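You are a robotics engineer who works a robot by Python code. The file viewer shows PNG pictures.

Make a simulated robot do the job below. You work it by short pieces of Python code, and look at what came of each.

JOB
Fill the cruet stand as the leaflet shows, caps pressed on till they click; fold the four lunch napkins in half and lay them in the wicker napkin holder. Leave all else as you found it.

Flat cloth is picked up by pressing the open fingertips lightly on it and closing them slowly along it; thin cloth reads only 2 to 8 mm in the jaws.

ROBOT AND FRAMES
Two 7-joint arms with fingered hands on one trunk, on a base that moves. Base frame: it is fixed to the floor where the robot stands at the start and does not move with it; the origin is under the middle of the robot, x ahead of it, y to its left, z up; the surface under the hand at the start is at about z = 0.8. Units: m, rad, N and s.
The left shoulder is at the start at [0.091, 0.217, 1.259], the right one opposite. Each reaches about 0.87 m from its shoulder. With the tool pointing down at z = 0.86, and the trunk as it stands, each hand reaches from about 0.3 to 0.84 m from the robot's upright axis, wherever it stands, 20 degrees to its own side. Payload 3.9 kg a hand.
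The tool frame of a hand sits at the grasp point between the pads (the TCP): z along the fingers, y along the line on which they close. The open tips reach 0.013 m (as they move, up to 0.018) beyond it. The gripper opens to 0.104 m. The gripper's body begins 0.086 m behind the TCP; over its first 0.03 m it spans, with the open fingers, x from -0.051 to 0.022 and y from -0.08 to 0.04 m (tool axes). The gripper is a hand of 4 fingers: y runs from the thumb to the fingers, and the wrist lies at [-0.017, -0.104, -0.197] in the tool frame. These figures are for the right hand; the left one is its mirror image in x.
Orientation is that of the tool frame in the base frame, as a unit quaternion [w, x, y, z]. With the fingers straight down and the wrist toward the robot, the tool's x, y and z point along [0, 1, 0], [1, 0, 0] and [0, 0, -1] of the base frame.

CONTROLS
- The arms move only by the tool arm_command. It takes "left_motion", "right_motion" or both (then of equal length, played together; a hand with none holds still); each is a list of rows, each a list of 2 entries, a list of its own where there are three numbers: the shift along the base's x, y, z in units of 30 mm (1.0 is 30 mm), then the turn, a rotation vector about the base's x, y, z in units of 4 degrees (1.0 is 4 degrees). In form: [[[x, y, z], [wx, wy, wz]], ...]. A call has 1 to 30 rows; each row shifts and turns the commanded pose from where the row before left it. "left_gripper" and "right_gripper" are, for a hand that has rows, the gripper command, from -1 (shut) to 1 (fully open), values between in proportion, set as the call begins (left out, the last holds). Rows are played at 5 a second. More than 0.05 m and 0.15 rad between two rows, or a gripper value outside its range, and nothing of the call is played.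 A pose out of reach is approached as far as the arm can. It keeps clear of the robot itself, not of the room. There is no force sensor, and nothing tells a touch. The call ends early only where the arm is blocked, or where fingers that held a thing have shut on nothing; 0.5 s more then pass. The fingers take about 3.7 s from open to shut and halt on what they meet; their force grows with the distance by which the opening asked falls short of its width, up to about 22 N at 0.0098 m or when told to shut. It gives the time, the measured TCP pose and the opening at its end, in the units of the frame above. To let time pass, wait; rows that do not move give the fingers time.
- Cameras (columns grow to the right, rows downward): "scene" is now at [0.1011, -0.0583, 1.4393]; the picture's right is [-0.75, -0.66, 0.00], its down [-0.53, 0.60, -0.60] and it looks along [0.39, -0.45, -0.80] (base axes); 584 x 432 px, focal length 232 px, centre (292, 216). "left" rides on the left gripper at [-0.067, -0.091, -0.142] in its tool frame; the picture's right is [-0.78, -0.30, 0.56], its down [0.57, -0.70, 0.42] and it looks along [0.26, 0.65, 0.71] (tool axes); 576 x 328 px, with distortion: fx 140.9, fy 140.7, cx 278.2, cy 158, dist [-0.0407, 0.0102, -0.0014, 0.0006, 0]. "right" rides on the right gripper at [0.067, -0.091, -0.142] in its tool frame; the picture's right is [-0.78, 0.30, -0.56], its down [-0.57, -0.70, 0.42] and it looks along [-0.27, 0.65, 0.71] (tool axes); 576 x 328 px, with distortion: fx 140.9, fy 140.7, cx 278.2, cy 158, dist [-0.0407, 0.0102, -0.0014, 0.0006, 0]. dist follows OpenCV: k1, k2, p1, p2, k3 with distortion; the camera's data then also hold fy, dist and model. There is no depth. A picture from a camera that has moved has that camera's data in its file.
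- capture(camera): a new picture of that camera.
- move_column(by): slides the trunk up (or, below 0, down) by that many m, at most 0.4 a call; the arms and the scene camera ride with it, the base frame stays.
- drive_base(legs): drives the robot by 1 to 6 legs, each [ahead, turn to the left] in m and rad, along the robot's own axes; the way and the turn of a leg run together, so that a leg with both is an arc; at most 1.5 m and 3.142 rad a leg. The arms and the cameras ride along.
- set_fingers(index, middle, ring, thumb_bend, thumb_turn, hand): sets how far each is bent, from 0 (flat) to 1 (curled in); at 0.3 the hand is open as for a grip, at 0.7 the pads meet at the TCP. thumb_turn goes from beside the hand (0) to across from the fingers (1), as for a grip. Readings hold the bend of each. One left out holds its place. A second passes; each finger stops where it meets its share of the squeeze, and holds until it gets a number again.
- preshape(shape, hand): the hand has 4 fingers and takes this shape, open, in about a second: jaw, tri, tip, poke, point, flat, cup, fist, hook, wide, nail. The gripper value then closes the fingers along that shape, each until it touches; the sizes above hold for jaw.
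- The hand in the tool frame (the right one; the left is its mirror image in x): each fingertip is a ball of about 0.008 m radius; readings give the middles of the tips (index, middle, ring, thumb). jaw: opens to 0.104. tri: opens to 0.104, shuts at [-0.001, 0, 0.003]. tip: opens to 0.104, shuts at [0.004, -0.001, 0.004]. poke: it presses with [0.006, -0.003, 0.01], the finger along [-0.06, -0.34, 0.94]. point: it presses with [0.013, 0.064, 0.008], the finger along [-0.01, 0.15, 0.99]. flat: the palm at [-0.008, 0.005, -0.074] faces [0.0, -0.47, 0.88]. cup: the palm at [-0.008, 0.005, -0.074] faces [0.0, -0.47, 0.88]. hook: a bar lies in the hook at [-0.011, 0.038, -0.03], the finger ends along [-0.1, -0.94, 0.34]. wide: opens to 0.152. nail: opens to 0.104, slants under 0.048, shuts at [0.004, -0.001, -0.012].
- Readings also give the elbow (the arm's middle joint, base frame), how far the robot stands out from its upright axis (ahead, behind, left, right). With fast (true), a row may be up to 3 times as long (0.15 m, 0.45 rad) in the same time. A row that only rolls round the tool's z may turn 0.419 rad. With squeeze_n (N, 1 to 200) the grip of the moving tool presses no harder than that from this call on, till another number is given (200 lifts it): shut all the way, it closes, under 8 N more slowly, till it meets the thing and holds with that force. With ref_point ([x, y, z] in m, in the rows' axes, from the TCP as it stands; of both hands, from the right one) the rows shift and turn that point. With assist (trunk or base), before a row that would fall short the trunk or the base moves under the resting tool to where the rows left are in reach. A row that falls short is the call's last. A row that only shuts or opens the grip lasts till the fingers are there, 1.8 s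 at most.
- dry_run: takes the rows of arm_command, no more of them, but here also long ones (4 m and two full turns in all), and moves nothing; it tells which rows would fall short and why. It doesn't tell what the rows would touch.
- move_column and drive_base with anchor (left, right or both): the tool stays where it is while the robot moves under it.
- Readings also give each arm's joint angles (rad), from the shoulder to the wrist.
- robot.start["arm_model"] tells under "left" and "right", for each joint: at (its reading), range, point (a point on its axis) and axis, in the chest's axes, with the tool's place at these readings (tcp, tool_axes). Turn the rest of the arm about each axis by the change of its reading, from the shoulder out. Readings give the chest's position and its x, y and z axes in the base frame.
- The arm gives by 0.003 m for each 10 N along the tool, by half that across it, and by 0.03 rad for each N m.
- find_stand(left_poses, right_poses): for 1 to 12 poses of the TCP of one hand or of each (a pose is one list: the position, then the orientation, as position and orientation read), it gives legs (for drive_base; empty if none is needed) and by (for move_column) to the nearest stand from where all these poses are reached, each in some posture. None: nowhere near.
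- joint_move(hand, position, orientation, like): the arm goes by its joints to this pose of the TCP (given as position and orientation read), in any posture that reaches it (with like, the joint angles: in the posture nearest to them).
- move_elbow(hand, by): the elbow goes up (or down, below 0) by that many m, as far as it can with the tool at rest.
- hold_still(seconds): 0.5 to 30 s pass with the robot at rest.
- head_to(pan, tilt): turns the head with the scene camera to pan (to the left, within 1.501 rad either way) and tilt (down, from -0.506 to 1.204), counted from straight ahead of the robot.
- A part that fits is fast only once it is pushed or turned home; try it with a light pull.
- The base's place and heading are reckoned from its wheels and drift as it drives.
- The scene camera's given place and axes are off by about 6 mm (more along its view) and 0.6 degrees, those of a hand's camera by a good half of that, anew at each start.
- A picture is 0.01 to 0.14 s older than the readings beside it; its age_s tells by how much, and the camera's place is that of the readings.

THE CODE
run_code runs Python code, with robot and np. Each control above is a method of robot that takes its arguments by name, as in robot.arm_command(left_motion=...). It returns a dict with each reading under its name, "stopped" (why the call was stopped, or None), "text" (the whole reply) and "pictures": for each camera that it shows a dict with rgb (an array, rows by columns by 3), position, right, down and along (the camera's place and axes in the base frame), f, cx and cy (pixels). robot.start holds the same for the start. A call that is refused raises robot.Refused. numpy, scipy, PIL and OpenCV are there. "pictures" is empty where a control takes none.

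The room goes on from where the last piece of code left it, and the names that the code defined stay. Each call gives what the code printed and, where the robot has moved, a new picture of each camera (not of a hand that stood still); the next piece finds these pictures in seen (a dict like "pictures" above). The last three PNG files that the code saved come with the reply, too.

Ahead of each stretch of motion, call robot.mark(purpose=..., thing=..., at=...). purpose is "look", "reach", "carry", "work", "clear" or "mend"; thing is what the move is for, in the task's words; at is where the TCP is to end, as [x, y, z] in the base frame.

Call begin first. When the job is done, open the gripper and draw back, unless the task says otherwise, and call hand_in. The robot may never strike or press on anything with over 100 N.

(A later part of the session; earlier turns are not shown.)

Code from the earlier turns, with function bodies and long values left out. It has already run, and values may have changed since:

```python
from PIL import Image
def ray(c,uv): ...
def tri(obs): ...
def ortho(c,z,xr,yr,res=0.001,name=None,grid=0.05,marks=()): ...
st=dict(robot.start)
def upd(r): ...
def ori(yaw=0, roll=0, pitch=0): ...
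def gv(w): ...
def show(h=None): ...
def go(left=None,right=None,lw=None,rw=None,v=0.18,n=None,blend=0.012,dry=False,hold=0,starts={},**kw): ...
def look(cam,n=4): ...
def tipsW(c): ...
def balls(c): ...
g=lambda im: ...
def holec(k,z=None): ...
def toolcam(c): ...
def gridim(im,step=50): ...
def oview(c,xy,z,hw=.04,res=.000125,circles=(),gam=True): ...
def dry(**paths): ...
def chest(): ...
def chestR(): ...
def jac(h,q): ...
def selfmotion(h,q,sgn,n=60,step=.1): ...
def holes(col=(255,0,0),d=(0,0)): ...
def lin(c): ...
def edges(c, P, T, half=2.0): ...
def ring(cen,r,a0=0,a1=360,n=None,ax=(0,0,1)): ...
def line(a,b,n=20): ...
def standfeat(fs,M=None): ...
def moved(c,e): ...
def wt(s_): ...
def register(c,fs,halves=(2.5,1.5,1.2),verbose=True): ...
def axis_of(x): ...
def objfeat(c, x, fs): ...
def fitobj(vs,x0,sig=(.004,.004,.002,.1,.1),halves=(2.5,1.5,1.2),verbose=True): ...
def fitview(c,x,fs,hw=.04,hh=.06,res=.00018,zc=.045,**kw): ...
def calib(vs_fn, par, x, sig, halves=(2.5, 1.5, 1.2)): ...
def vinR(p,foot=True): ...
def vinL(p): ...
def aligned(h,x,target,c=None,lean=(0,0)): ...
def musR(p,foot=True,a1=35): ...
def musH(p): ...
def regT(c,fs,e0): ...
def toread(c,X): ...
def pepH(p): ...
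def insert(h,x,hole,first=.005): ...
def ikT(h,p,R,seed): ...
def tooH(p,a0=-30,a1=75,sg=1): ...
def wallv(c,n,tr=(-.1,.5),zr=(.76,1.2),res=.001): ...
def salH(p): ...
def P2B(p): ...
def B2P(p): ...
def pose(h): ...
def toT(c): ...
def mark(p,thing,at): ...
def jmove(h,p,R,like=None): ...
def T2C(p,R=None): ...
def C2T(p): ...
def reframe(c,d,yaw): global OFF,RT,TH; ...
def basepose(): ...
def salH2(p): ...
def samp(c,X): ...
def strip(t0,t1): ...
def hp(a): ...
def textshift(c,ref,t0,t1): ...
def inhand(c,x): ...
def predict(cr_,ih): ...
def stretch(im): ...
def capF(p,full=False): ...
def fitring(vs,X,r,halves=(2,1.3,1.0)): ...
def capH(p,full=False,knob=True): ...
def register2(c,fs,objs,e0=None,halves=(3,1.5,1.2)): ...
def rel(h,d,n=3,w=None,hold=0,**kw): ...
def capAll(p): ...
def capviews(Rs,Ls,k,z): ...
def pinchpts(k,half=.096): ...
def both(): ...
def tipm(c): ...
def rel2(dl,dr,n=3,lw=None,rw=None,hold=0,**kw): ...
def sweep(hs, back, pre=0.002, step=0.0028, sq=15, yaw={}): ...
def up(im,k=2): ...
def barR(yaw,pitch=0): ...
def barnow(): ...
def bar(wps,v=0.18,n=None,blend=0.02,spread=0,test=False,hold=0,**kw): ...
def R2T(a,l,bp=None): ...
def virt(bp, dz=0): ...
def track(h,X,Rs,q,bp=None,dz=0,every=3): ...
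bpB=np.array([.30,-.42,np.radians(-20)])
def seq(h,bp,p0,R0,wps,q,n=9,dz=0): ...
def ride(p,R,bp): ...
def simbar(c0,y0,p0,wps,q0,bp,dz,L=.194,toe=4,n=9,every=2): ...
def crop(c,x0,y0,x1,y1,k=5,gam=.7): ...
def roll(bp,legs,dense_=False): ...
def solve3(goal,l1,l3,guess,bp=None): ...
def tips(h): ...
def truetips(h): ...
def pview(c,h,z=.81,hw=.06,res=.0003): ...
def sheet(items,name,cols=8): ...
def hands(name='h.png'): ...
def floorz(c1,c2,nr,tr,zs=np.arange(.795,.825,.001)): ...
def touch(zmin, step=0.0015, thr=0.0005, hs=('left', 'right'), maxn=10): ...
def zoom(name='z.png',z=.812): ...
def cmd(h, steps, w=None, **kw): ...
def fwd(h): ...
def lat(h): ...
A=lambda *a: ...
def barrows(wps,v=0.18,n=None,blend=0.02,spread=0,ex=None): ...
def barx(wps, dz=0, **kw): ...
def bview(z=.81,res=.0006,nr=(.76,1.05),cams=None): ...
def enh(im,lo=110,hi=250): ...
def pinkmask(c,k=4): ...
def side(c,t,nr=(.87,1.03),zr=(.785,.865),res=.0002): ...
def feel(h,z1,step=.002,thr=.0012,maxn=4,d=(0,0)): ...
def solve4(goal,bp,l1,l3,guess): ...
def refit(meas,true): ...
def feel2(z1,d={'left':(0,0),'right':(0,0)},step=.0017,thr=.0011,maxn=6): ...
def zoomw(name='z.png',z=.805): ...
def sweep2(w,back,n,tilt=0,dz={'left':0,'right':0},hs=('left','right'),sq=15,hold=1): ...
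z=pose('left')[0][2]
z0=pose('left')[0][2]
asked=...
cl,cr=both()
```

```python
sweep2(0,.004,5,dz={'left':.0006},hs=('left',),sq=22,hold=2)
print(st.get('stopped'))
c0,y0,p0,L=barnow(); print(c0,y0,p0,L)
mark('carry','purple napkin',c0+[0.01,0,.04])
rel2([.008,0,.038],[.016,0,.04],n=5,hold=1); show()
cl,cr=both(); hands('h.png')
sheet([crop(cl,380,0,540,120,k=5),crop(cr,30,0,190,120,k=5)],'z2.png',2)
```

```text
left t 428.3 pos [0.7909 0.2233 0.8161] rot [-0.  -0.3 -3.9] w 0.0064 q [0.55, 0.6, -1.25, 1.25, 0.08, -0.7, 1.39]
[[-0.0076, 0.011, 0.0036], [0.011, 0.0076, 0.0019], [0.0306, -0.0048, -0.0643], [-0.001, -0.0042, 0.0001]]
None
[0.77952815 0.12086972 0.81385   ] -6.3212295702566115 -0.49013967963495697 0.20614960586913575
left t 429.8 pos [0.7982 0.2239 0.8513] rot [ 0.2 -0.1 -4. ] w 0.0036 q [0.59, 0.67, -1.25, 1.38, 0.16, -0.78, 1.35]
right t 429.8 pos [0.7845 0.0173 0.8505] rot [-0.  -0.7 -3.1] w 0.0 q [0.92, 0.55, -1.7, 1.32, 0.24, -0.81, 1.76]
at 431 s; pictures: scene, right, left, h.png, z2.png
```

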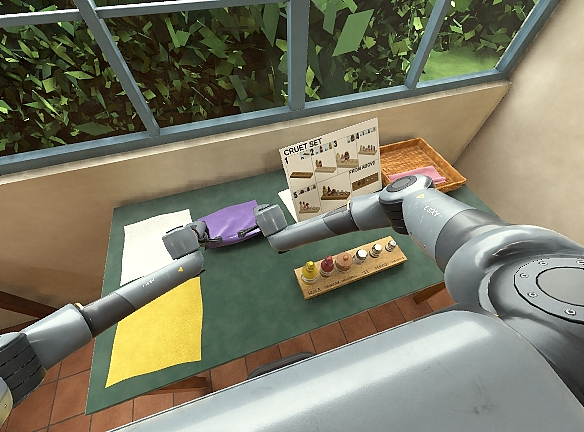

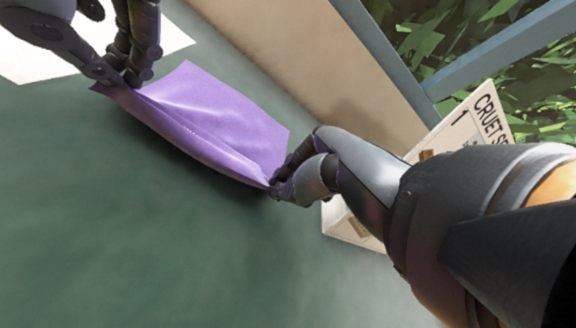

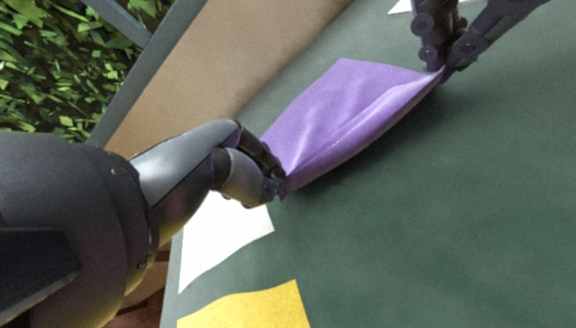

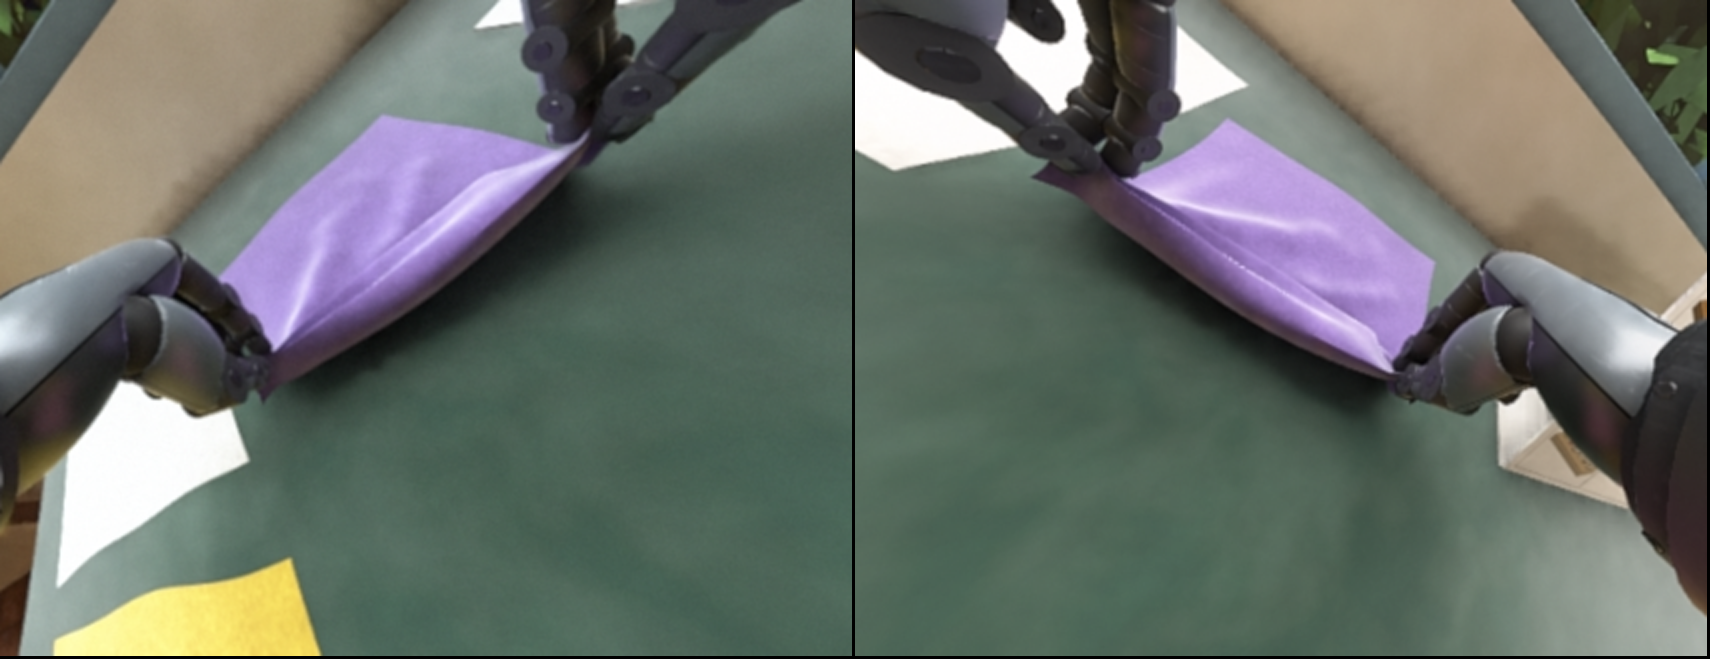

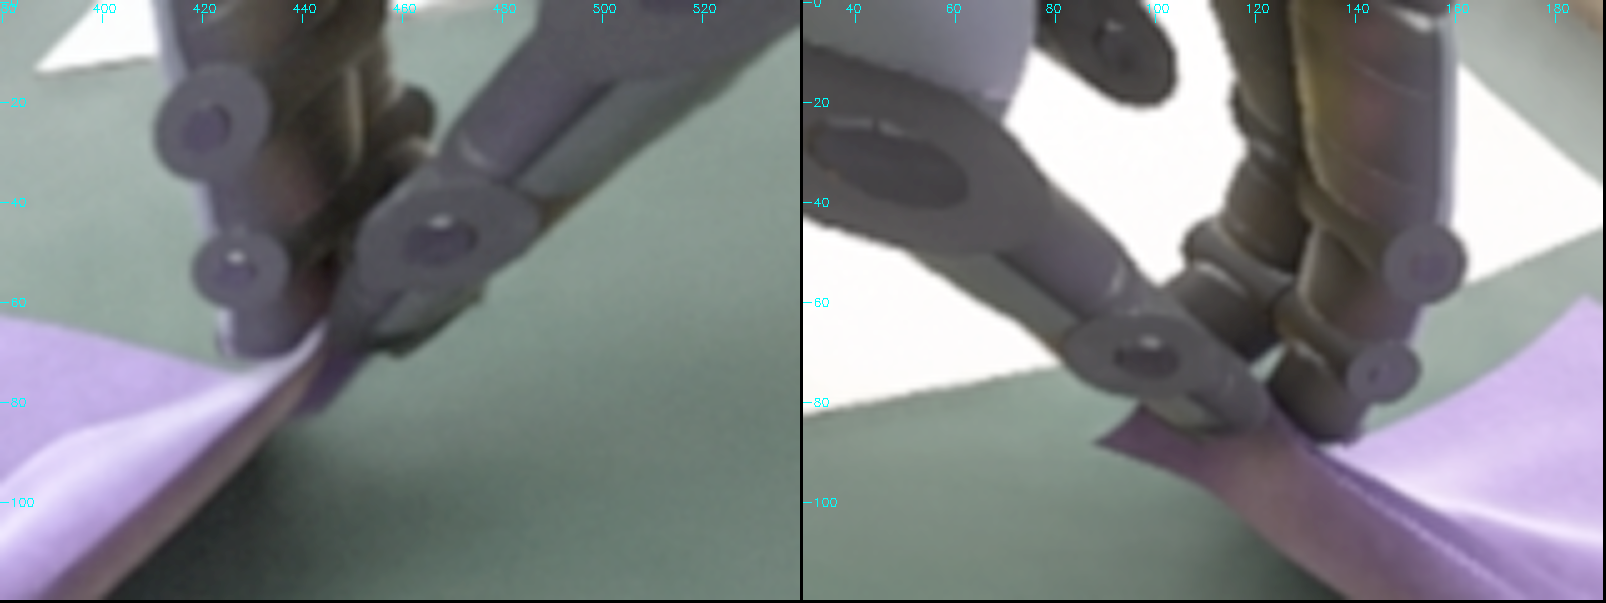

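```python
print(bpB,basepose())
legs=solve4(bpB,basepose(),.02,.25,[-1.5,.35,1.2]); print(legs)
print(st['text'][-1500:] if 'text' in st else st.keys())
```

```text
[ 0.3        -0.42       -0.34906585] [ 0.19257684  0.11282452 -0.05427189]
[[0.02, -1.606024053693583], [0.3243712433728258, 0.0], [0.25, 1.3112300961014578]]
time: 0.0
left_position: [0.6027, -0.0671, 1.0412]
left_orientation: [0.003, 0.707, 0.707, -0.002]
left_width: 0.1036
left_shape: jaw
left_bend: [0.3, 0.3, 0.3, 0.3, 0.98]
left_fingertips: [[-0.0122, 0.0594, 0.0033], [0.011, 0.0604, 0.0041], [0.0352, 0.0605, 0.0004], [0.0005, -0.0605, 0.001]]
left_joint angles: [1.51, 0.583, -1.255, 1.433, -2.145, 1.326, -1.922]
left_elbow: [0.3761, 0.271, 1.2669]
right_position: [0.3889, -0.431, 0.9684]
right_orientation: [-0.001, 0.707, 0.707, -0.003]
right_width: 0.1036
right_shape: jaw
right_bend: [0.3, 0.3, 0.3, 0.3, 0.98]
right_fingertips: [[0.0117, 0.0595, 0.0026], [-0.0113, 0.0597, 0.0033], [-0.035, 0.0593, 0.0002], [0.0005, -0.0601, 0.0016]]
right_joint angles: [-0.202, 2.559, -0.562, 2.126, -2.149, -0.127, -1.82]
right_elbow: [0.125, -0.398, 1.4649]
trunk travel left (down, up): [-0.693, 0.247]
robot x, y, heading: [0.0029, -0.0021, -0.0]
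stands out: [0.68, 0.24, 0.33, 0.51]
chest position: [0.0002, -0.0002, 1.2402]
chest axes: [[1.0, 0.0, -0.0002], [0.0, 1.0, 0.0001], [0.0002, -0.0001, 1.0]]
head pan, tilt: [-0.852, 0.932]
at 431 s; pictures: none, as the robot has not moved
```

```python
cs=look('scene',3)
for uv in[(505,87),(470,140),(456,163)]:
    d=ray(cs,uv); p=np.array(cs['position']); print((p+d*(1.14-p[0])/d[0]).round(3))
c0,y0,p0,L=barnow(); print(c0,y0,p0,L)
cc=np.r_[R2T(.59,-.115),1.21]; print(cc)
wps=[([c0[0]+.035,c0[1]-.003,.93],-3,-3),([c0[0]+.03,c0[1]-.005,1.06],-2,-8),(cc,12,-15)]
d,P=bar(wps,v=.16,test=True)
for h in P: track(h,P[h][0],P[h][1],np.array(st[h+'_joint angles']),every=4)
```

```text
[ 1.14  -1.467  0.959]
[ 1.14  -1.502  0.609]
[ 1.14  -1.537  0.398]
[0.79133547 0.12055422 0.8509    ] -3.779997212065994 -0.39580789160563035 0.20705873562832364
[ 0.77546994 -0.03401086  1.21      ]
DRY 17 every row is in reach
left fingertips at the last pose, as now bent (base frame): [[0.741, -0.223, 1.209], [0.739, -0.203, 1.21], [0.716, -0.18, 1.271], [0.727, -0.213, 1.209]]
right fingertips at the last pose, as now bent (base frame): [[0.703, -0.411, 1.205], [0.699, -0.429, 1.206], [0.673, -0.444, 1.269], [0.691, -0.418, 1.203]]
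l 0 tcp [0.798 0.224 0.851] e0.000 elb [0.46 0.46 1.19] wr [0.69 0.25 1.05] q [ 0.6   0.66 -1.25  1.37  0.15 -0.78  1.35] mg1.06
l 4 tcp [0.828 0.221 0.931] e0.000 elb [0.48 0.48 1.22] wr [0.72 0.24 1.12] q [ 0.68  0.75 -1.2   1.54  0.25 -0.9   1.3 ] mg0.98
l 8 tcp [0.825 0.217 1.045] e0.000 elb [0.48 0.51 1.26] wr [0.7  0.24 1.23] q [ 0.73  0.9  -1.1   1.85  0.31 -1.1   1.3 ] mg0.67
l 12 tcp [0.792 0.149 1.131] e0.000 elb [0.51 0.47 1.26] wr [0.65 0.15 1.3 ] q [ 0.85  0.77 -1.09  2.    0.27 -1.49  1.44] mg0.51
l 16 tcp [0.757 0.074 1.204] e0.000 elb [0.55 0.39 1.27] wr [0.61 0.06 1.37] q [ 1.03  0.52 -1.11  1.99  0.26 -1.86  1.56] mg0.15
l 17 tcp [0.754 0.067 1.21 ] e0.000 elb [0.55 0.38 1.27] wr [0.6  0.05 1.37] q [ 1.04  0.49 -1.11  1.98  0.26 -1.89  1.57] mg0.12
r 0 tcp [0.785 0.017 0.85 ] e0.000 elb [ 0.49 -0.22  1.23] wr [0.68 0.01 1.05] q [ 0.92  0.56 -1.7   1.32  0.24 -0.81  1.77] mg0.86
r 4 tcp [0.817 0.014 0.93 ] e0.000 elb [ 0.5  -0.24  1.28] wr [0.7  0.   1.12] q [ 1.04  0.67 -1.66  1.49  0.33 -0.87  1.69] mg0.91
r 8 tcp [0.818 0.01  1.044] e0.000 elb [ 0.5  -0.28  1.33] wr [ 0.69 -0.    1.23] q [ 1.16  0.87 -1.59  1.8   0.39 -1.02  1.65] mg0.72
r 12 tcp [ 0.808 -0.057  1.129] e0.000 elb [ 0.45 -0.34  1.39] wr [ 0.67 -0.09  1.3 ] q [ 1.22  1.22 -1.54  2.04  0.45 -0.86  1.49] mg0.47
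r 16 tcp [ 0.798 -0.129  1.203] e0.000 elb [ 0.38 -0.38  1.44] wr [ 0.65 -0.18  1.37] q [ 1.29  1.54 -1.53  2.15  0.64 -0.6   1.24] mg0.36
r 17 tcp [ 0.797 -0.135  1.21 ] e0.000 elb [ 0.37 -0.38  1.45] wr [ 0.65 -0.18  1.37] q [ 1.31  1.57 -1.53  2.16  0.67 -0.58  1.2 ] mg0.36
at 435 s; pictures: scene
```

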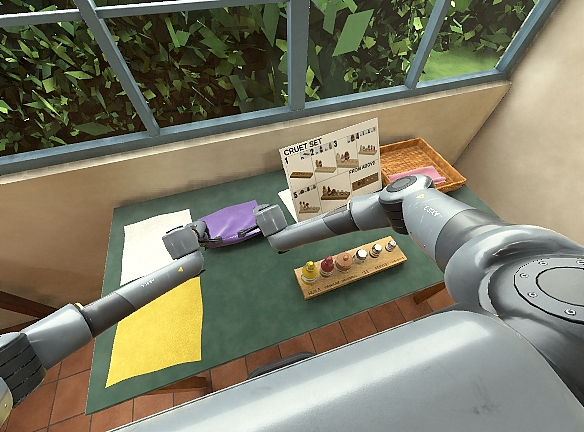

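```python
mark('carry','purple napkin',cc)
bar(wps,v=.14,hold=1)
cl,cr=both(); cs=look('scene',3); hands('h.png'); Image.fromarray(crop(cs,170,110,400,300,k=4,gam=1)).save('s.png')
```

```text
left t 439.2 pos [0.7536 0.0662 1.2103] rot [  1.5 -14.7  11.4] w 0.0012 q [1.03, 0.5, -1.1, 1.98, 0.25, -1.89, 1.57]
right t 439.2 pos [ 0.7964 -0.1355  1.2088] rot [  1.4 -15.3  12.5] w 0.0 q [1.3, 1.56, -1.53, 2.16, 0.66, -0.58, 1.21]
bar (array([ 0.77498471, -0.03467239,  1.20955   ]), np.float64(11.97483482319219), np.float64(-15.048332850814516), np.float64(0.20623057484282004))
at 440 s; pictures: scene, right, left, h.png, s.png
```

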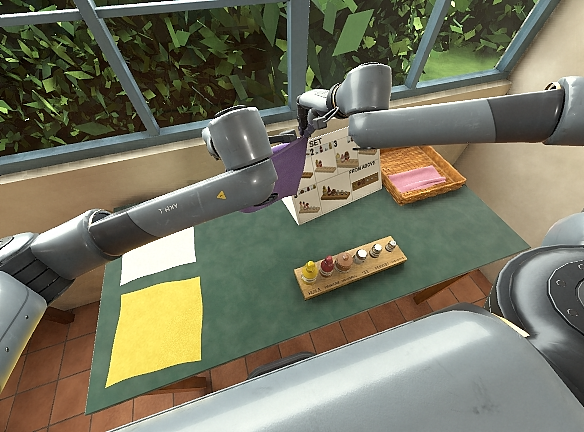

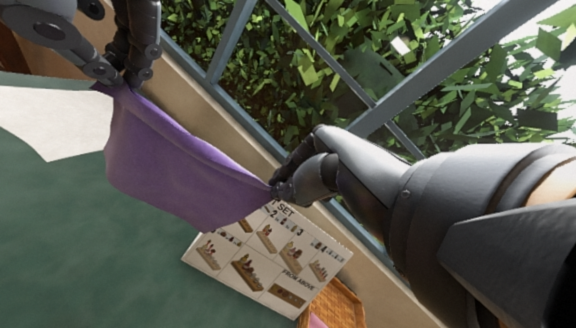

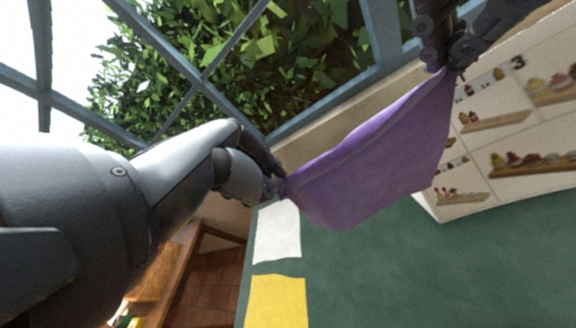

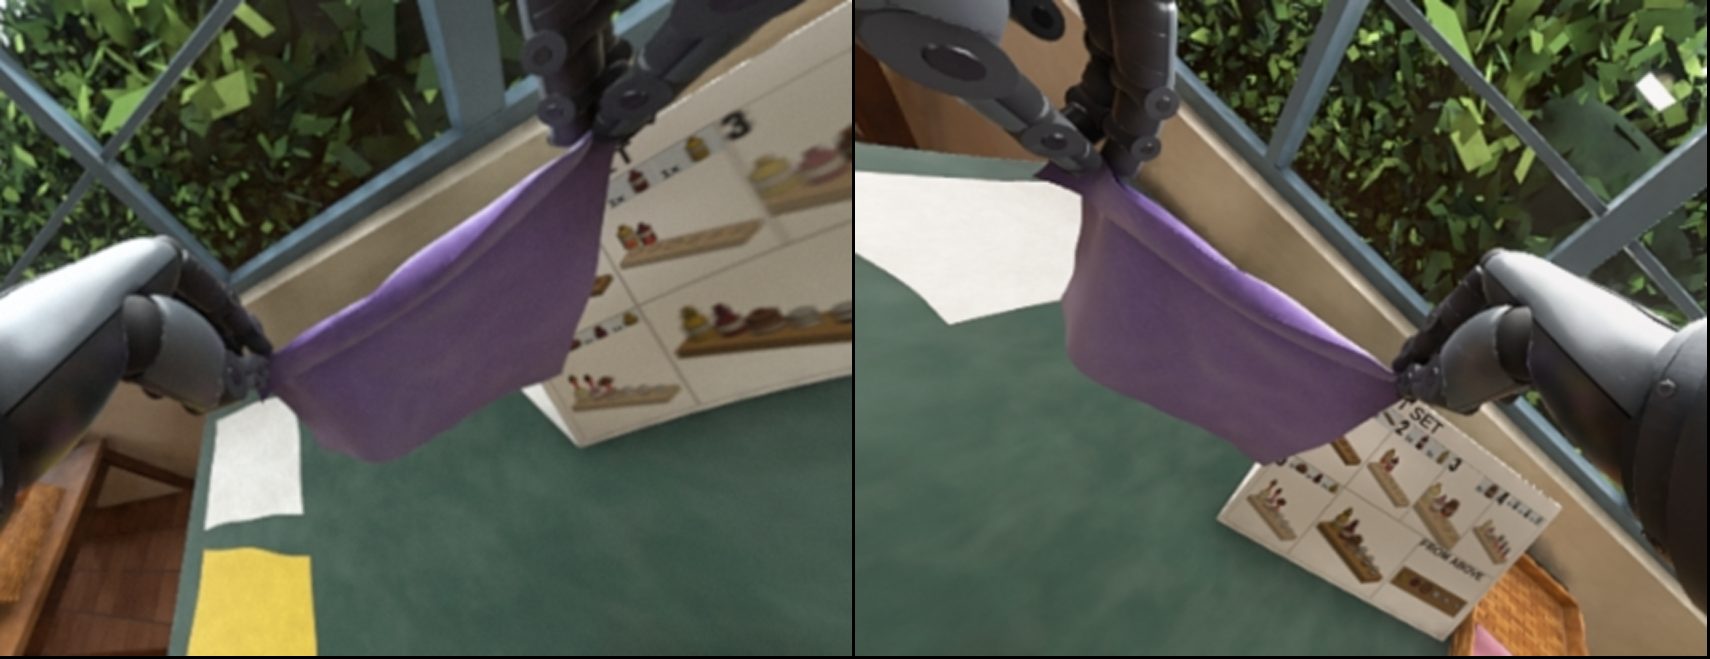

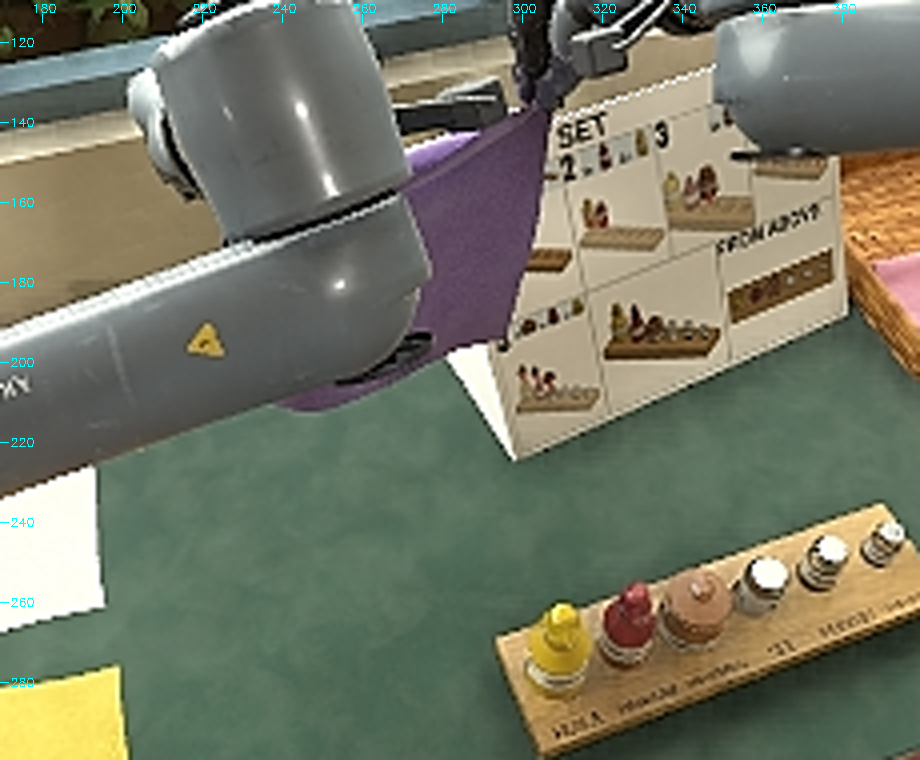

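```python
print(tri([(cl,np.array([430,186.])),(cr,np.array([203.5,231.5])),(cs,np.array([295.7,194.5]))]))
print(tri([(cl,np.array([335,231.])),(cr,np.array([112,183.])),(cs,np.array([247,212.]))]))
sheet([crop(cl,270,120,470,250,k=4),crop(cr,80,60,290,250,k=4)],'z2.png',2)
```

```text
(array([ 0.804, -0.114,  0.972]), [array([-0. ,  1.3]), array([0.8, 0.1]), array([-0.2, -0.3])])
(array([0.7533, 0.0645, 1.0149]), [array([4.3, 0.1]), array([-1.5, -3.4]), array([-0.7,  0.3])])
at 440 s; pictures: z2.png
```

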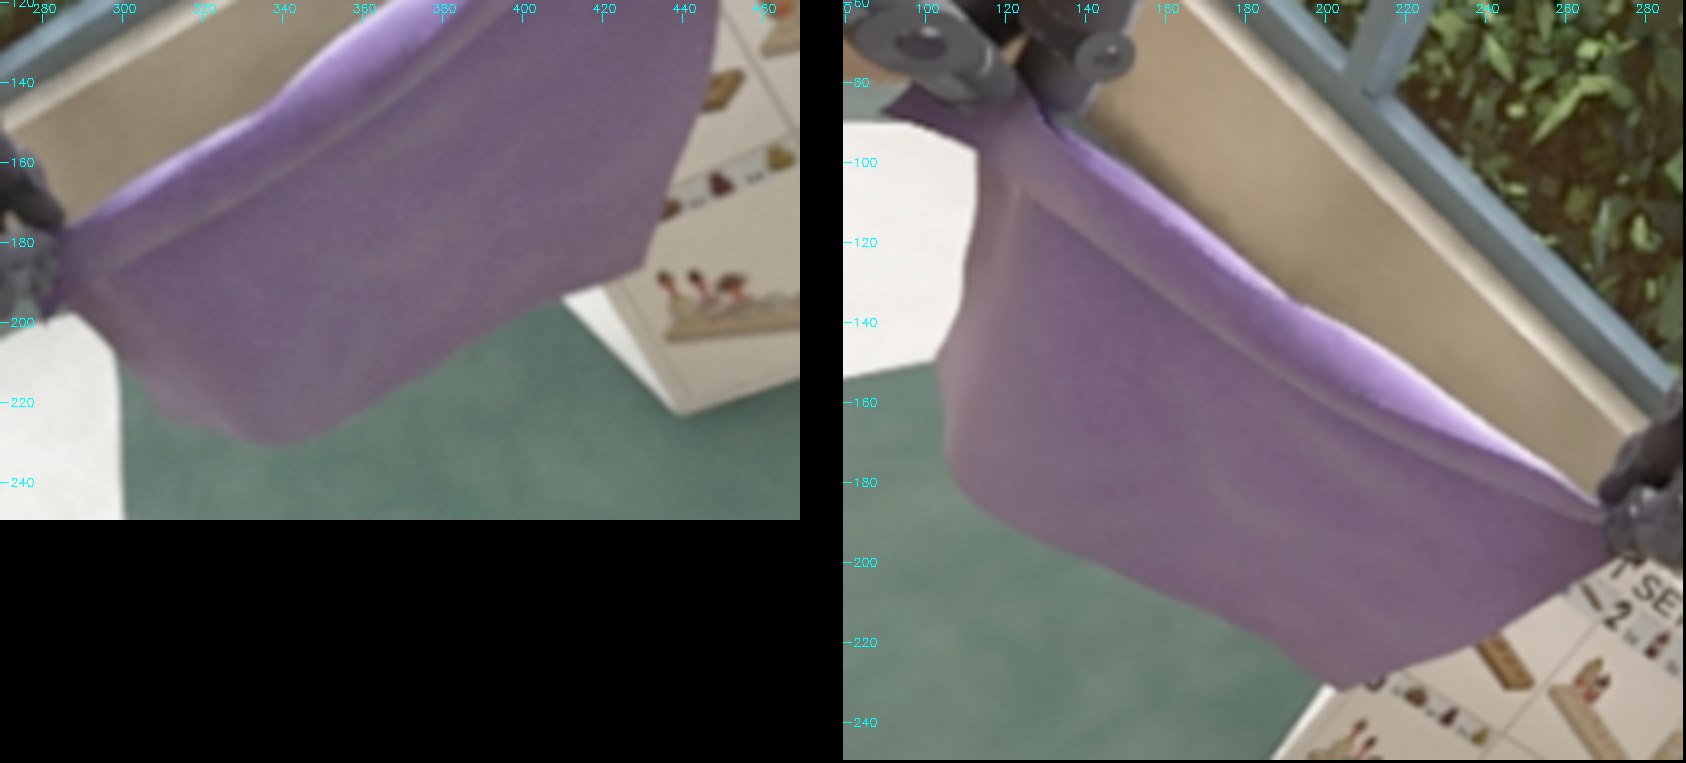

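```python
legs=solve4(bpB,basepose(),.02,.25,[-1.5,.35,1.2]); print(legs)
mark('carry','purple napkin',np.r_[R2T(.59,-.115,bpB),1.21])
r=upd(robot.drive_base(legs=legs)); print(r.get('stopped'),basepose()); show(); print(barnow())
cl,cr=both(); cs=look('scene',4); hands('h.png')
ortho(cs,.85,(.4,1.12),(-1.0,0),.001,'s.png');
```

```text
[[0.02, -1.606024053693583], [0.3243712433728258, 0.0], [0.25, 1.3112300961014578]]
None [ 0.29142619 -0.42349519 -0.39727189]
left t 449.8 pos [ 0.7986 -0.6526  1.2109] rot [ -0.9 -14.6  -8.1] w 0.0012 q [1.03, 0.5, -1.1, 1.98, 0.25, -1.89, 1.56]
right t 449.8 pos [ 0.7723 -0.858   1.2088] rot [ -1.  -15.5  -6.6] w 0.0 q [1.33, 1.56, -1.57, 2.15, 0.65, -0.56, 1.22]
(array([ 0.78542027, -0.75529677,  1.20985   ]), np.float64(-7.307241085446121), np.float64(-15.050318386530279), np.float64(0.2070912359323784))
at 451 s; pictures: scene, right, left, h.png, s.png
```

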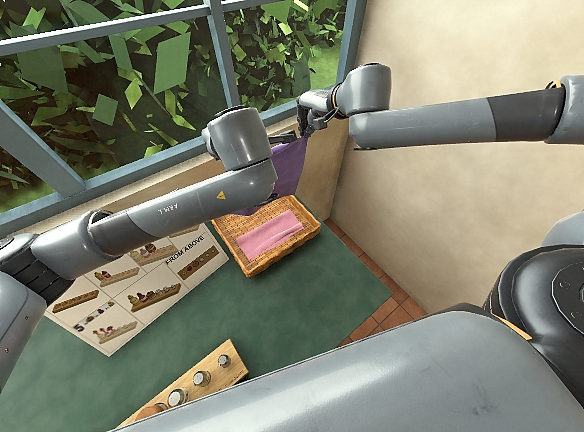

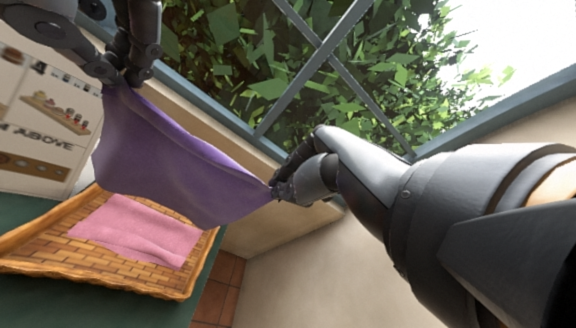

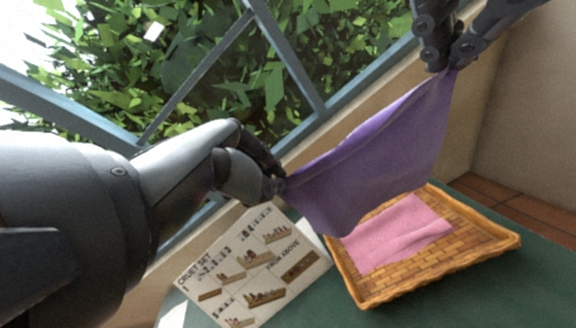

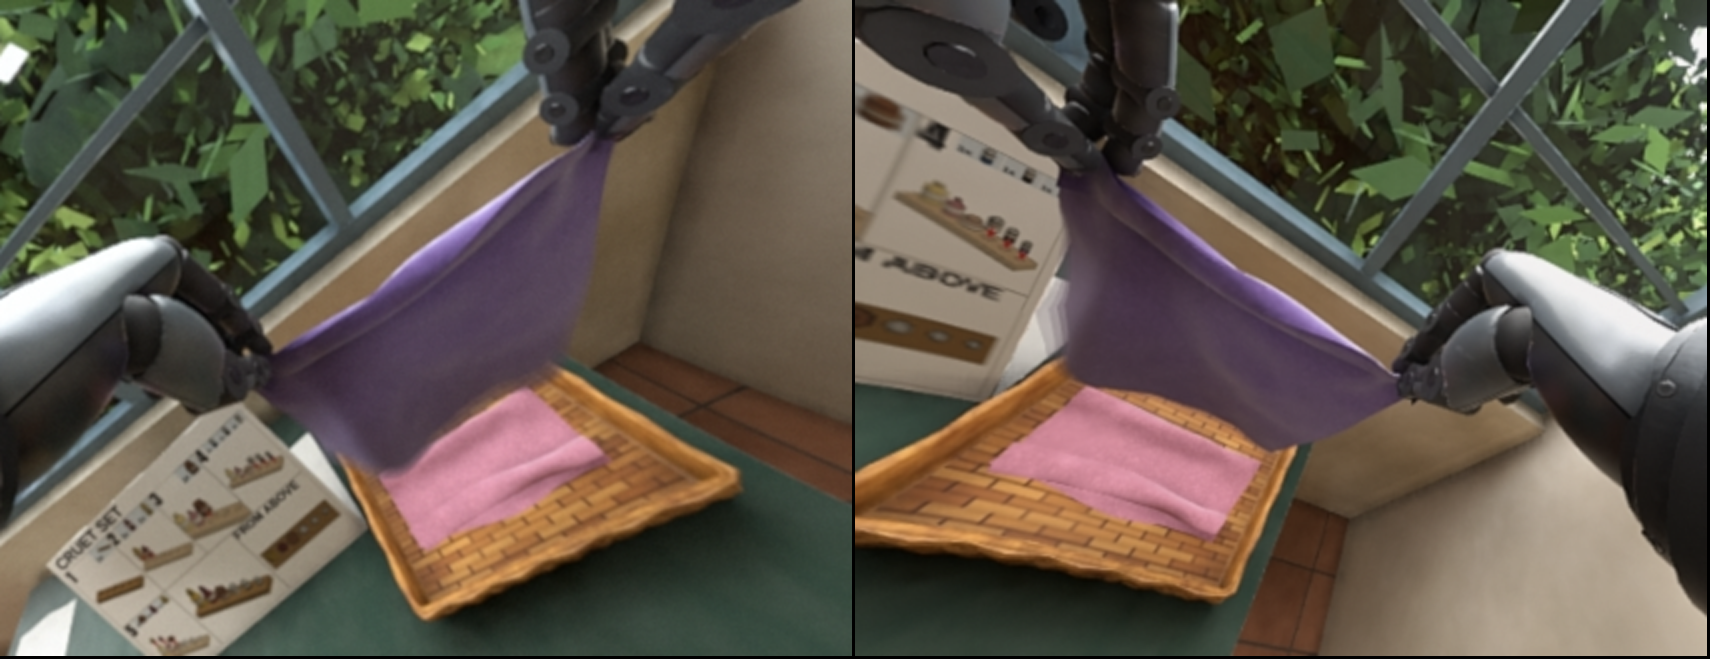

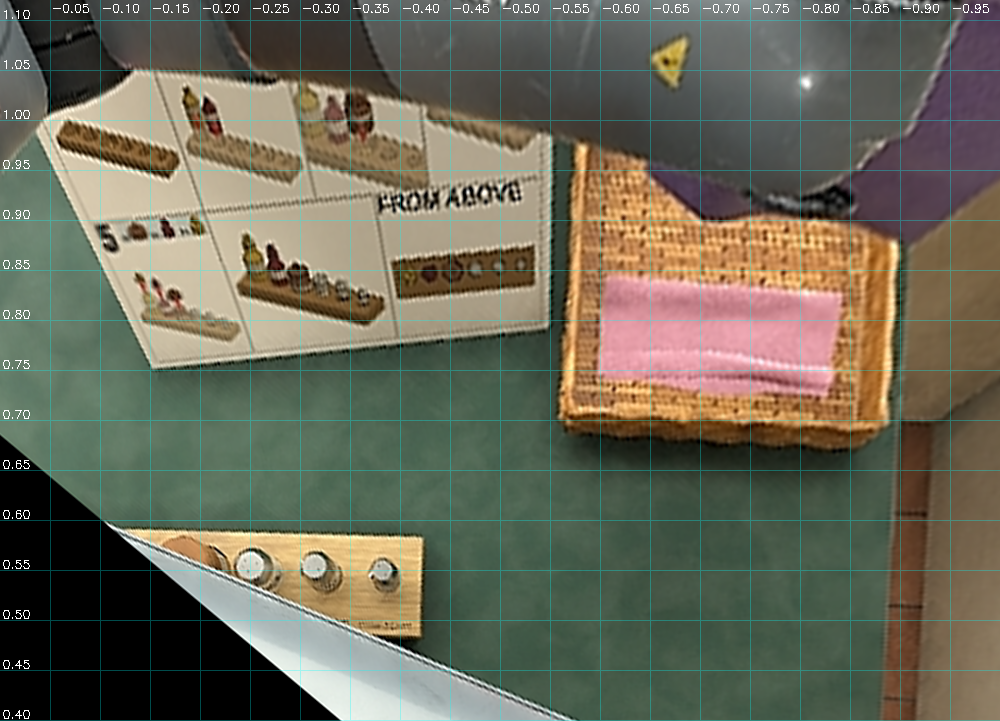

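```python
c0,y0,p0,L=barnow()
q0={h:np.array(st[h+'_joint angles']) for h in('left','right')}
q1=simbar(c0,y0,p0,[([.875,-.727,1.21],-1.7,-18)],q0,None if False else basepose(),0,L=L,toe=1,n=4,every=3)
q2=simbar([.875,-.727,1.07],-1.7,-18,[([.885,-.727,1.02],-1.7,-18),([1.0,-.73,.905],-1.7,-20),([.95,-.728,.89],-1.7,-15),([.905,-.727,.835],-1.7,-5)],q1,basepose(),-.14,L=L,toe=1,n=9,every=1)
print(st['chest position'])
```

```text
l 0 tcp [ 0.799 -0.653  1.21 ] e0.000 elb [ 0.72 -0.29  1.27] wr [ 0.65 -0.61  1.37] q [ 1.03  0.49 -1.11  1.98  0.24 -1.88  1.56] mg0.12
l 3 tcp [ 0.878 -0.624  1.21 ] e0.000 elb [ 0.72 -0.26  1.28] wr [ 0.72 -0.6   1.36] q [ 1.03  0.59 -1.08  1.87  0.22 -1.77  1.54] mg0.24
r 0 tcp [ 0.772 -0.858  1.21 ] e0.000 elb [ 0.29 -0.94  1.45] wr [ 0.62 -0.86  1.37] q [ 1.34  1.57 -1.57  2.15  0.68 -0.57  1.19] mg0.36
r 3 tcp [ 0.872 -0.831  1.21 ] e0.000 elb [ 0.38 -0.93  1.43] wr [ 0.71 -0.84  1.36] q [ 1.4   1.25 -1.57  1.83  0.74 -0.49  1.11] mg0.68
l 0 tcp [ 0.878 -0.623  1.07 ] e0.000 elb [ 0.72 -0.26  1.14] wr [ 0.72 -0.6   1.22] q [ 1.03  0.59 -1.08  1.87  0.22 -1.77  1.54] mg0.24
l 1 tcp [ 0.886 -0.623  1.029] e0.000 elb [ 0.72 -0.26  1.13] wr [ 0.73 -0.6   1.18] q [ 0.99  0.59 -1.13  1.82  0.17 -1.69  1.58] mg0.32
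l 2 tcp [ 0.912 -0.624  0.996] e0.000 elb [ 0.71 -0.26  1.12] wr [ 0.75 -0.6   1.15] q [ 0.97  0.58 -1.17  1.71  0.14 -1.58  1.6 ] mg0.43
l 3 tcp [ 0.941 -0.625  0.967] e0.000 elb [ 0.71 -0.26  1.12] wr [ 0.78 -0.6   1.12] q [ 0.96  0.57 -1.2   1.58  0.12 -1.46  1.62] mg0.55
l 4 tcp [ 0.971 -0.626  0.937] e0.000 elb [ 0.71 -0.27  1.11] wr [ 0.81 -0.6   1.09] q [ 0.97  0.53 -1.23  1.42  0.1  -1.33  1.64] mg0.67
l 5 tcp [ 1.001 -0.626  0.907] e0.000 elb [ 0.71 -0.28  1.11] wr [ 0.84 -0.6   1.06] q [ 0.98  0.48 -1.26  1.24  0.09 -1.2   1.66] mg0.80
l 6 tcp [ 0.966 -0.625  0.894] e0.000 elb [ 0.7  -0.27  1.1 ] wr [ 0.81 -0.6   1.05] q [ 0.94  0.49 -1.25  1.35  0.11 -1.27  1.66] mg0.73
l 7 tcp [ 0.935 -0.624  0.868] e0.000 elb [ 0.7  -0.27  1.09] wr [ 0.8  -0.6   1.04] q [ 0.9   0.48 -1.25  1.39  0.17 -1.3   1.65] mg0.71
l 8 tcp [ 0.908 -0.624  0.835] e0.000 elb [ 0.69 -0.27  1.08] wr [ 0.79 -0.6   1.02] q [ 0.86  0.46 -1.25  1.38  0.23 -1.3   1.64] mg0.71
r 0 tcp [ 0.872 -0.831  1.07 ] e0.000 elb [ 0.38 -0.93  1.29] wr [ 0.71 -0.84  1.22] q [ 1.4   1.25 -1.57  1.83  0.74 -0.49  1.11] mg0.68
r 1 tcp [ 0.88  -0.831  1.029] e0.000 elb [ 0.39 -0.93  1.26] wr [ 0.72 -0.84  1.18] q [ 1.3   1.18 -1.55  1.76  0.61 -0.46  1.17] mg0.76
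r 2 tcp [ 0.905 -0.831  0.996] e0.000 elb [ 0.41 -0.92  1.24] wr [ 0.74 -0.85  1.15] q [ 1.24  1.06 -1.54  1.61  0.55 -0.42  1.18] mg0.91
r 3 tcp [ 0.935 -0.832  0.967] e0.000 elb [ 0.44 -0.9   1.21] wr [ 0.77 -0.85  1.12] q [ 1.21  0.92 -1.53  1.42  0.53 -0.36  1.17] mg1.04
r 4 tcp [ 0.965 -0.833  0.937] e0.000 elb [ 0.47 -0.88  1.19] wr [ 0.8  -0.85  1.09] q [ 1.19  0.77 -1.54  1.2   0.53 -0.29  1.15] mg1.03
r 5 tcp [ 0.995 -0.833  0.907] e0.000 elb [ 0.5  -0.84  1.17] wr [ 0.83 -0.85  1.06] q [ 1.19  0.59 -1.59  0.91  0.61 -0.17  1.1 ] mg0.88
r 6 tcp [ 0.96  -0.832  0.894] e0.000 elb [ 0.48 -0.86  1.18] wr [ 0.8  -0.85  1.05] q [ 1.17  0.71 -1.6   1.11  0.59 -0.25  1.12] mg0.97
r 7 tcp [ 0.929 -0.831  0.868] e0.000 elb [ 0.47 -0.87  1.19] wr [ 0.79 -0.85  1.04] q [ 1.2   0.75 -1.68  1.19  0.68 -0.29  1.1 ] mg0.88
r 8 tcp [ 0.902 -0.831  0.835] e0.000 elb [ 0.47 -0.87  1.19] wr [ 0.78 -0.85  1.02] q [ 1.23  0.75 -1.78  1.22  0.83 -0.31  1.03] mg0.78
[0.1212, -0.501, 1.3821]
at 451 s; pictures: none, as the robot has not moved
```

```python
mark('carry','purple napkin',[.875,-.727,1.075])
barx([([.875,-.727,1.215],-1.7,-18)],dz=-.04,v=.10)
r=upd(robot.move_column(by=-.14)); show(); print(barnow())
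cl,cr=both(); cs=look('scene',4); hands('h.png'); Image.fromarray(crop(cs,170,100,400,300,k=4,gam=1)).save('s.png')
```

```text
left t 452.6 pos [ 0.8794 -0.6234  1.1951] rot [ -0.2 -17.3  -2.5] w 0.0012 q [1.0, 0.58, -1.08, 1.86, 0.2, -1.76, 1.55]
right t 452.6 pos [ 0.8731 -0.8299  1.2335] rot [ -0.5 -18.2  -1.2] w 0.0 q [1.43, 1.26, -1.54, 1.85, 0.82, -0.53, 1.06]
bar (array([ 0.87624421, -0.72663469,  1.2143    ]), np.float64(-1.7514936980622342), np.float64(-17.770589928823032), np.float64(0.21008745797881415))
left t 454.9 pos [ 0.8787 -0.6238  1.0566] rot [ -0.3 -17.4  -2.5] w 0.0012 q [1.01, 0.59, -1.08, 1.86, 0.22, -1.75, 1.56]
right t 454.9 pos [ 0.8726 -0.8294  1.094 ] rot [ -0.4 -18.3  -1.2] w 0.0 q [1.44, 1.26, -1.56, 1.85, 0.81, -0.52, 1.07]
(array([ 0.87564107, -0.72659973,  1.0753    ]), np.float64(-1.6989834840910738), np.float64(-17.82415266569225), np.float64(0.2090812282343876))
at 455 s; pictures: scene, right, left, h.png, s.png
```

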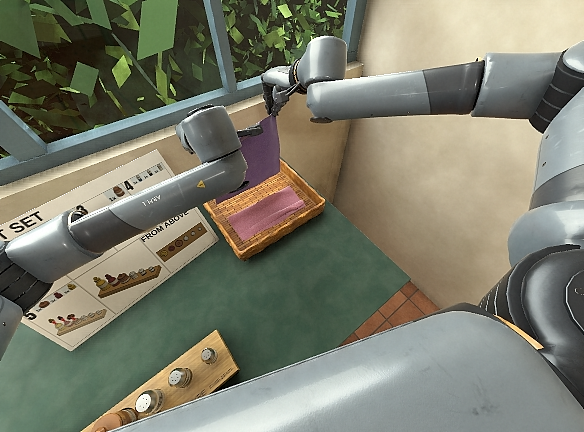

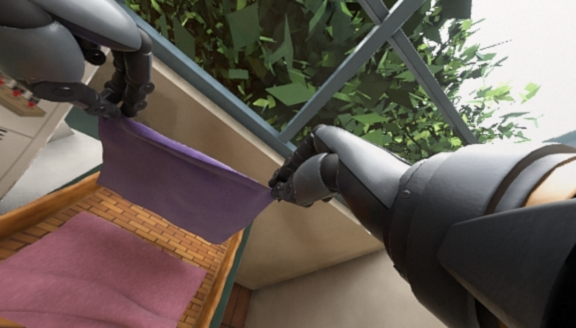

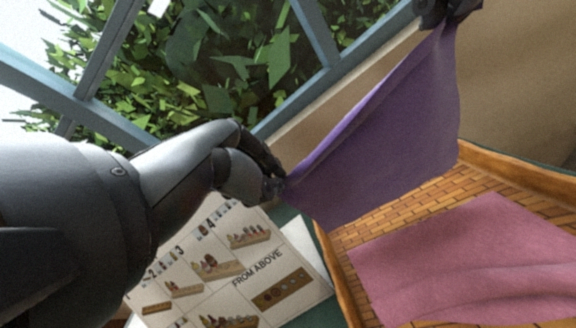

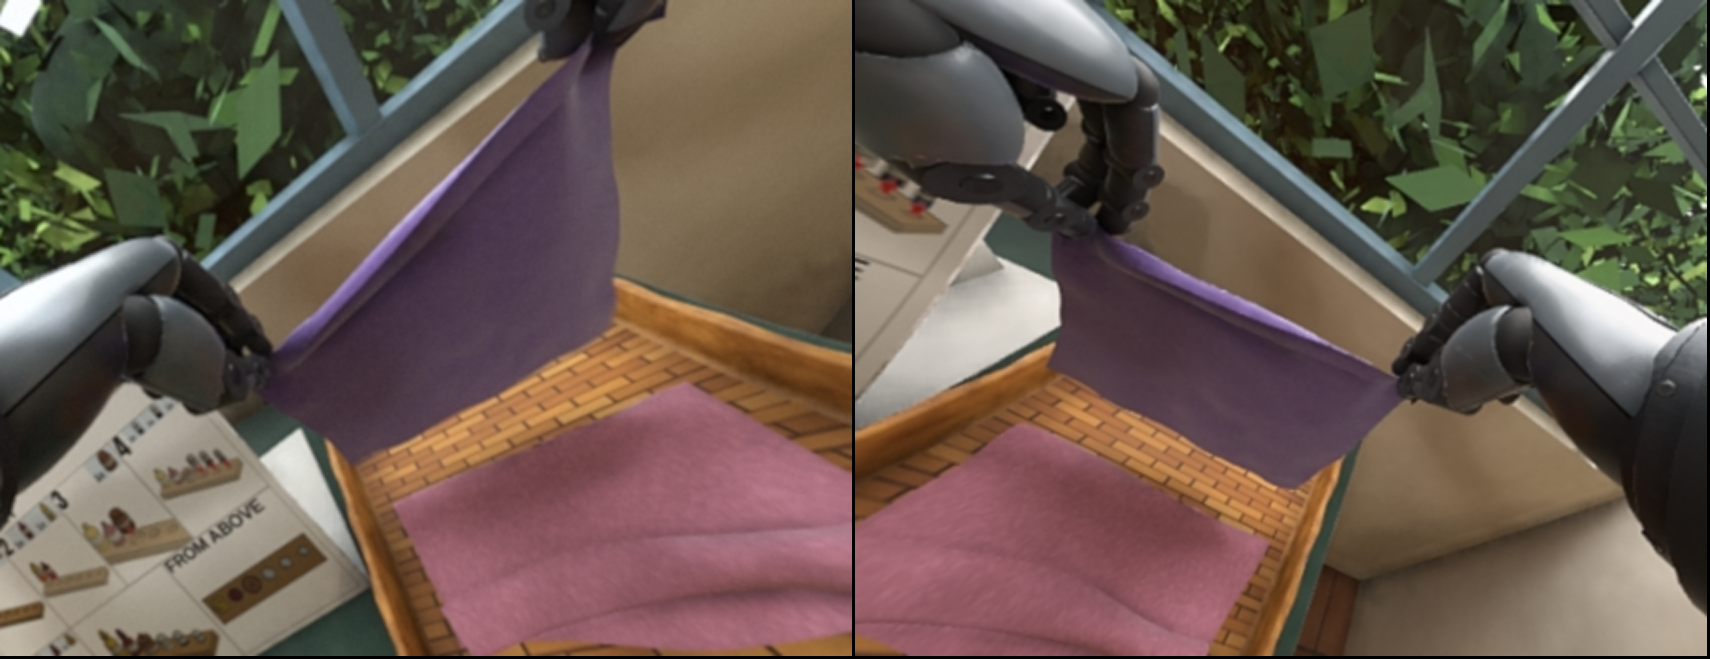

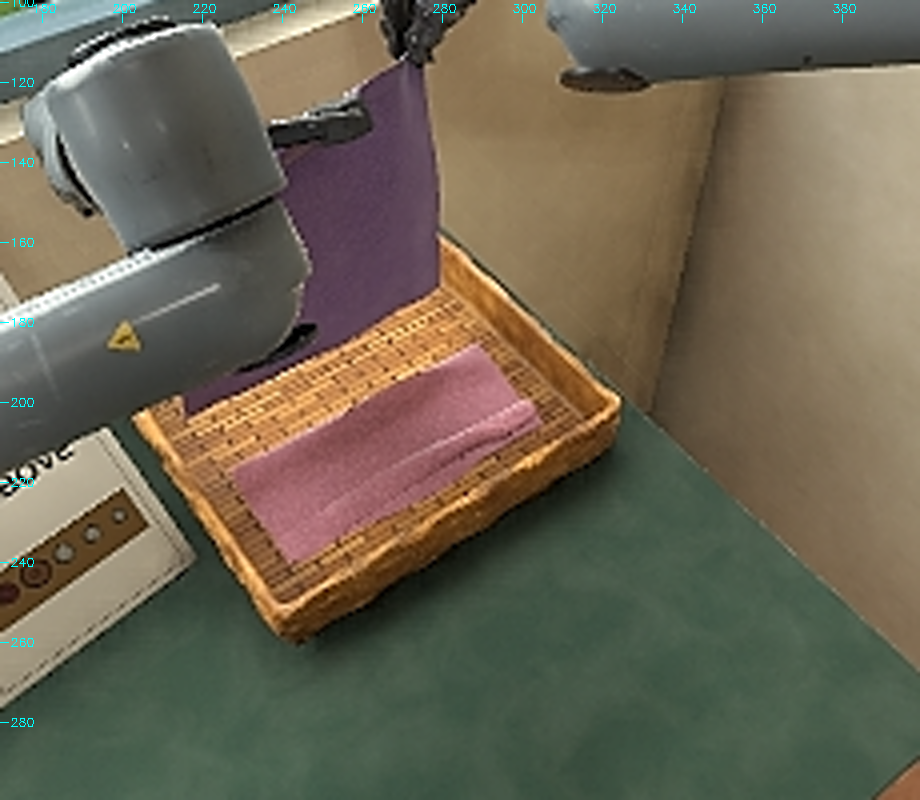

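```python
def T3(a,b,c=None):
    o=[(cl,np.array(a,float))] if a is not None else []
    if b is not None: o.append((cr,np.array(b,float)))
    if c is not None: o.append((cs,np.array(c,float)))
    X,e=tri(o); print(X,[list(k) for k in e]); return X
T3((456,161),(220.5,244.5),(279.6,171.6)); T3((328,233.5),(97.5,184.5),(216.4,204))
T3((347.5,251.5),(83,212),(227.8,217)); T3((493,191.5),(206,269.5),(288.6,186))
sheet([ortho(c,.85,(.68,1.08),(-.92,-.53),.0007,grid=.05) for c in(cs,cl,cr)],'o.png',3)
```

```text
[ 0.8932 -0.8568  0.8521] [[np.float64(1.3), np.float64(2.2)], [np.float64(0.5), np.float64(-1.8)], [np.float64(0.5), np.float64(-0.4)]]
[ 0.8903 -0.604   0.8669] [[np.float64(0.3), np.float64(0.3)], [np.float64(0.7), np.float64(-1.8)], [np.float64(0.7), np.float64(0.4)]]
[ 0.8613 -0.6134  0.8216] [[np.float64(1.1), np.float64(1.2)], [np.float64(1.3), np.float64(-1.4)], [np.float64(-0.1), np.float64(-0.0)]]
[ 0.8513 -0.8613  0.8069] [[np.float64(0.5), np.float64(1.2)], [np.float64(0.5), np.float64(-0.4)], [np.float64(-0.0), np.float64(-0.2)]]
at 455 s; pictures: o.png
```

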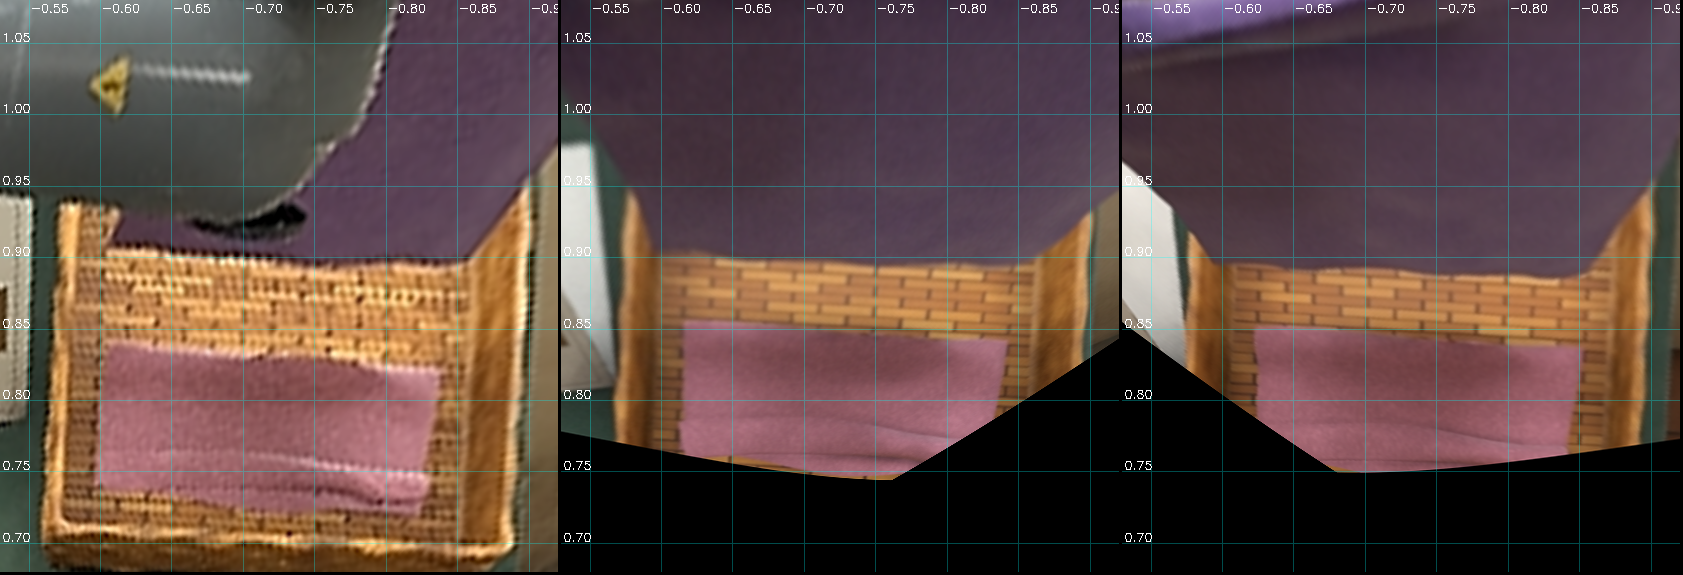

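```python
mark('work','purple napkin',[.957,-.737,.915])
barx([([.846,-.732,1.048],-3,-18),([.856,-.732,1.020],-3,-18),([.957,-.737,.915],-3,-18)],dz=-.012,v=.07,blend=.012,hold=1)
cl,cr=both(); cs=look('scene',4); hands('h.png'); bview(.81,nr=(.80,1.05))
```

```text
left t 459.7 pos [ 0.9632 -0.634   0.8893] rot [ -0.5 -17.8  -3.7] w 0.0012 q [0.94, 0.48, -1.28, 1.33, 0.08, -1.26, 1.69]
right t 459.7 pos [ 0.9523 -0.8403  0.9385] rot [ -0.7 -18.5  -2.1] w 0.0 q [1.18, 0.82, -1.54, 1.26, 0.52, -0.32, 1.17]
bar (array([ 0.95772022, -0.73717692,  0.9139    ]), np.float64(-3.0189776303657765), np.float64(-18.168261843725308), np.float64(0.21235145396252889))
at 460 s; pictures: scene, right, left, h.png, o.png
```

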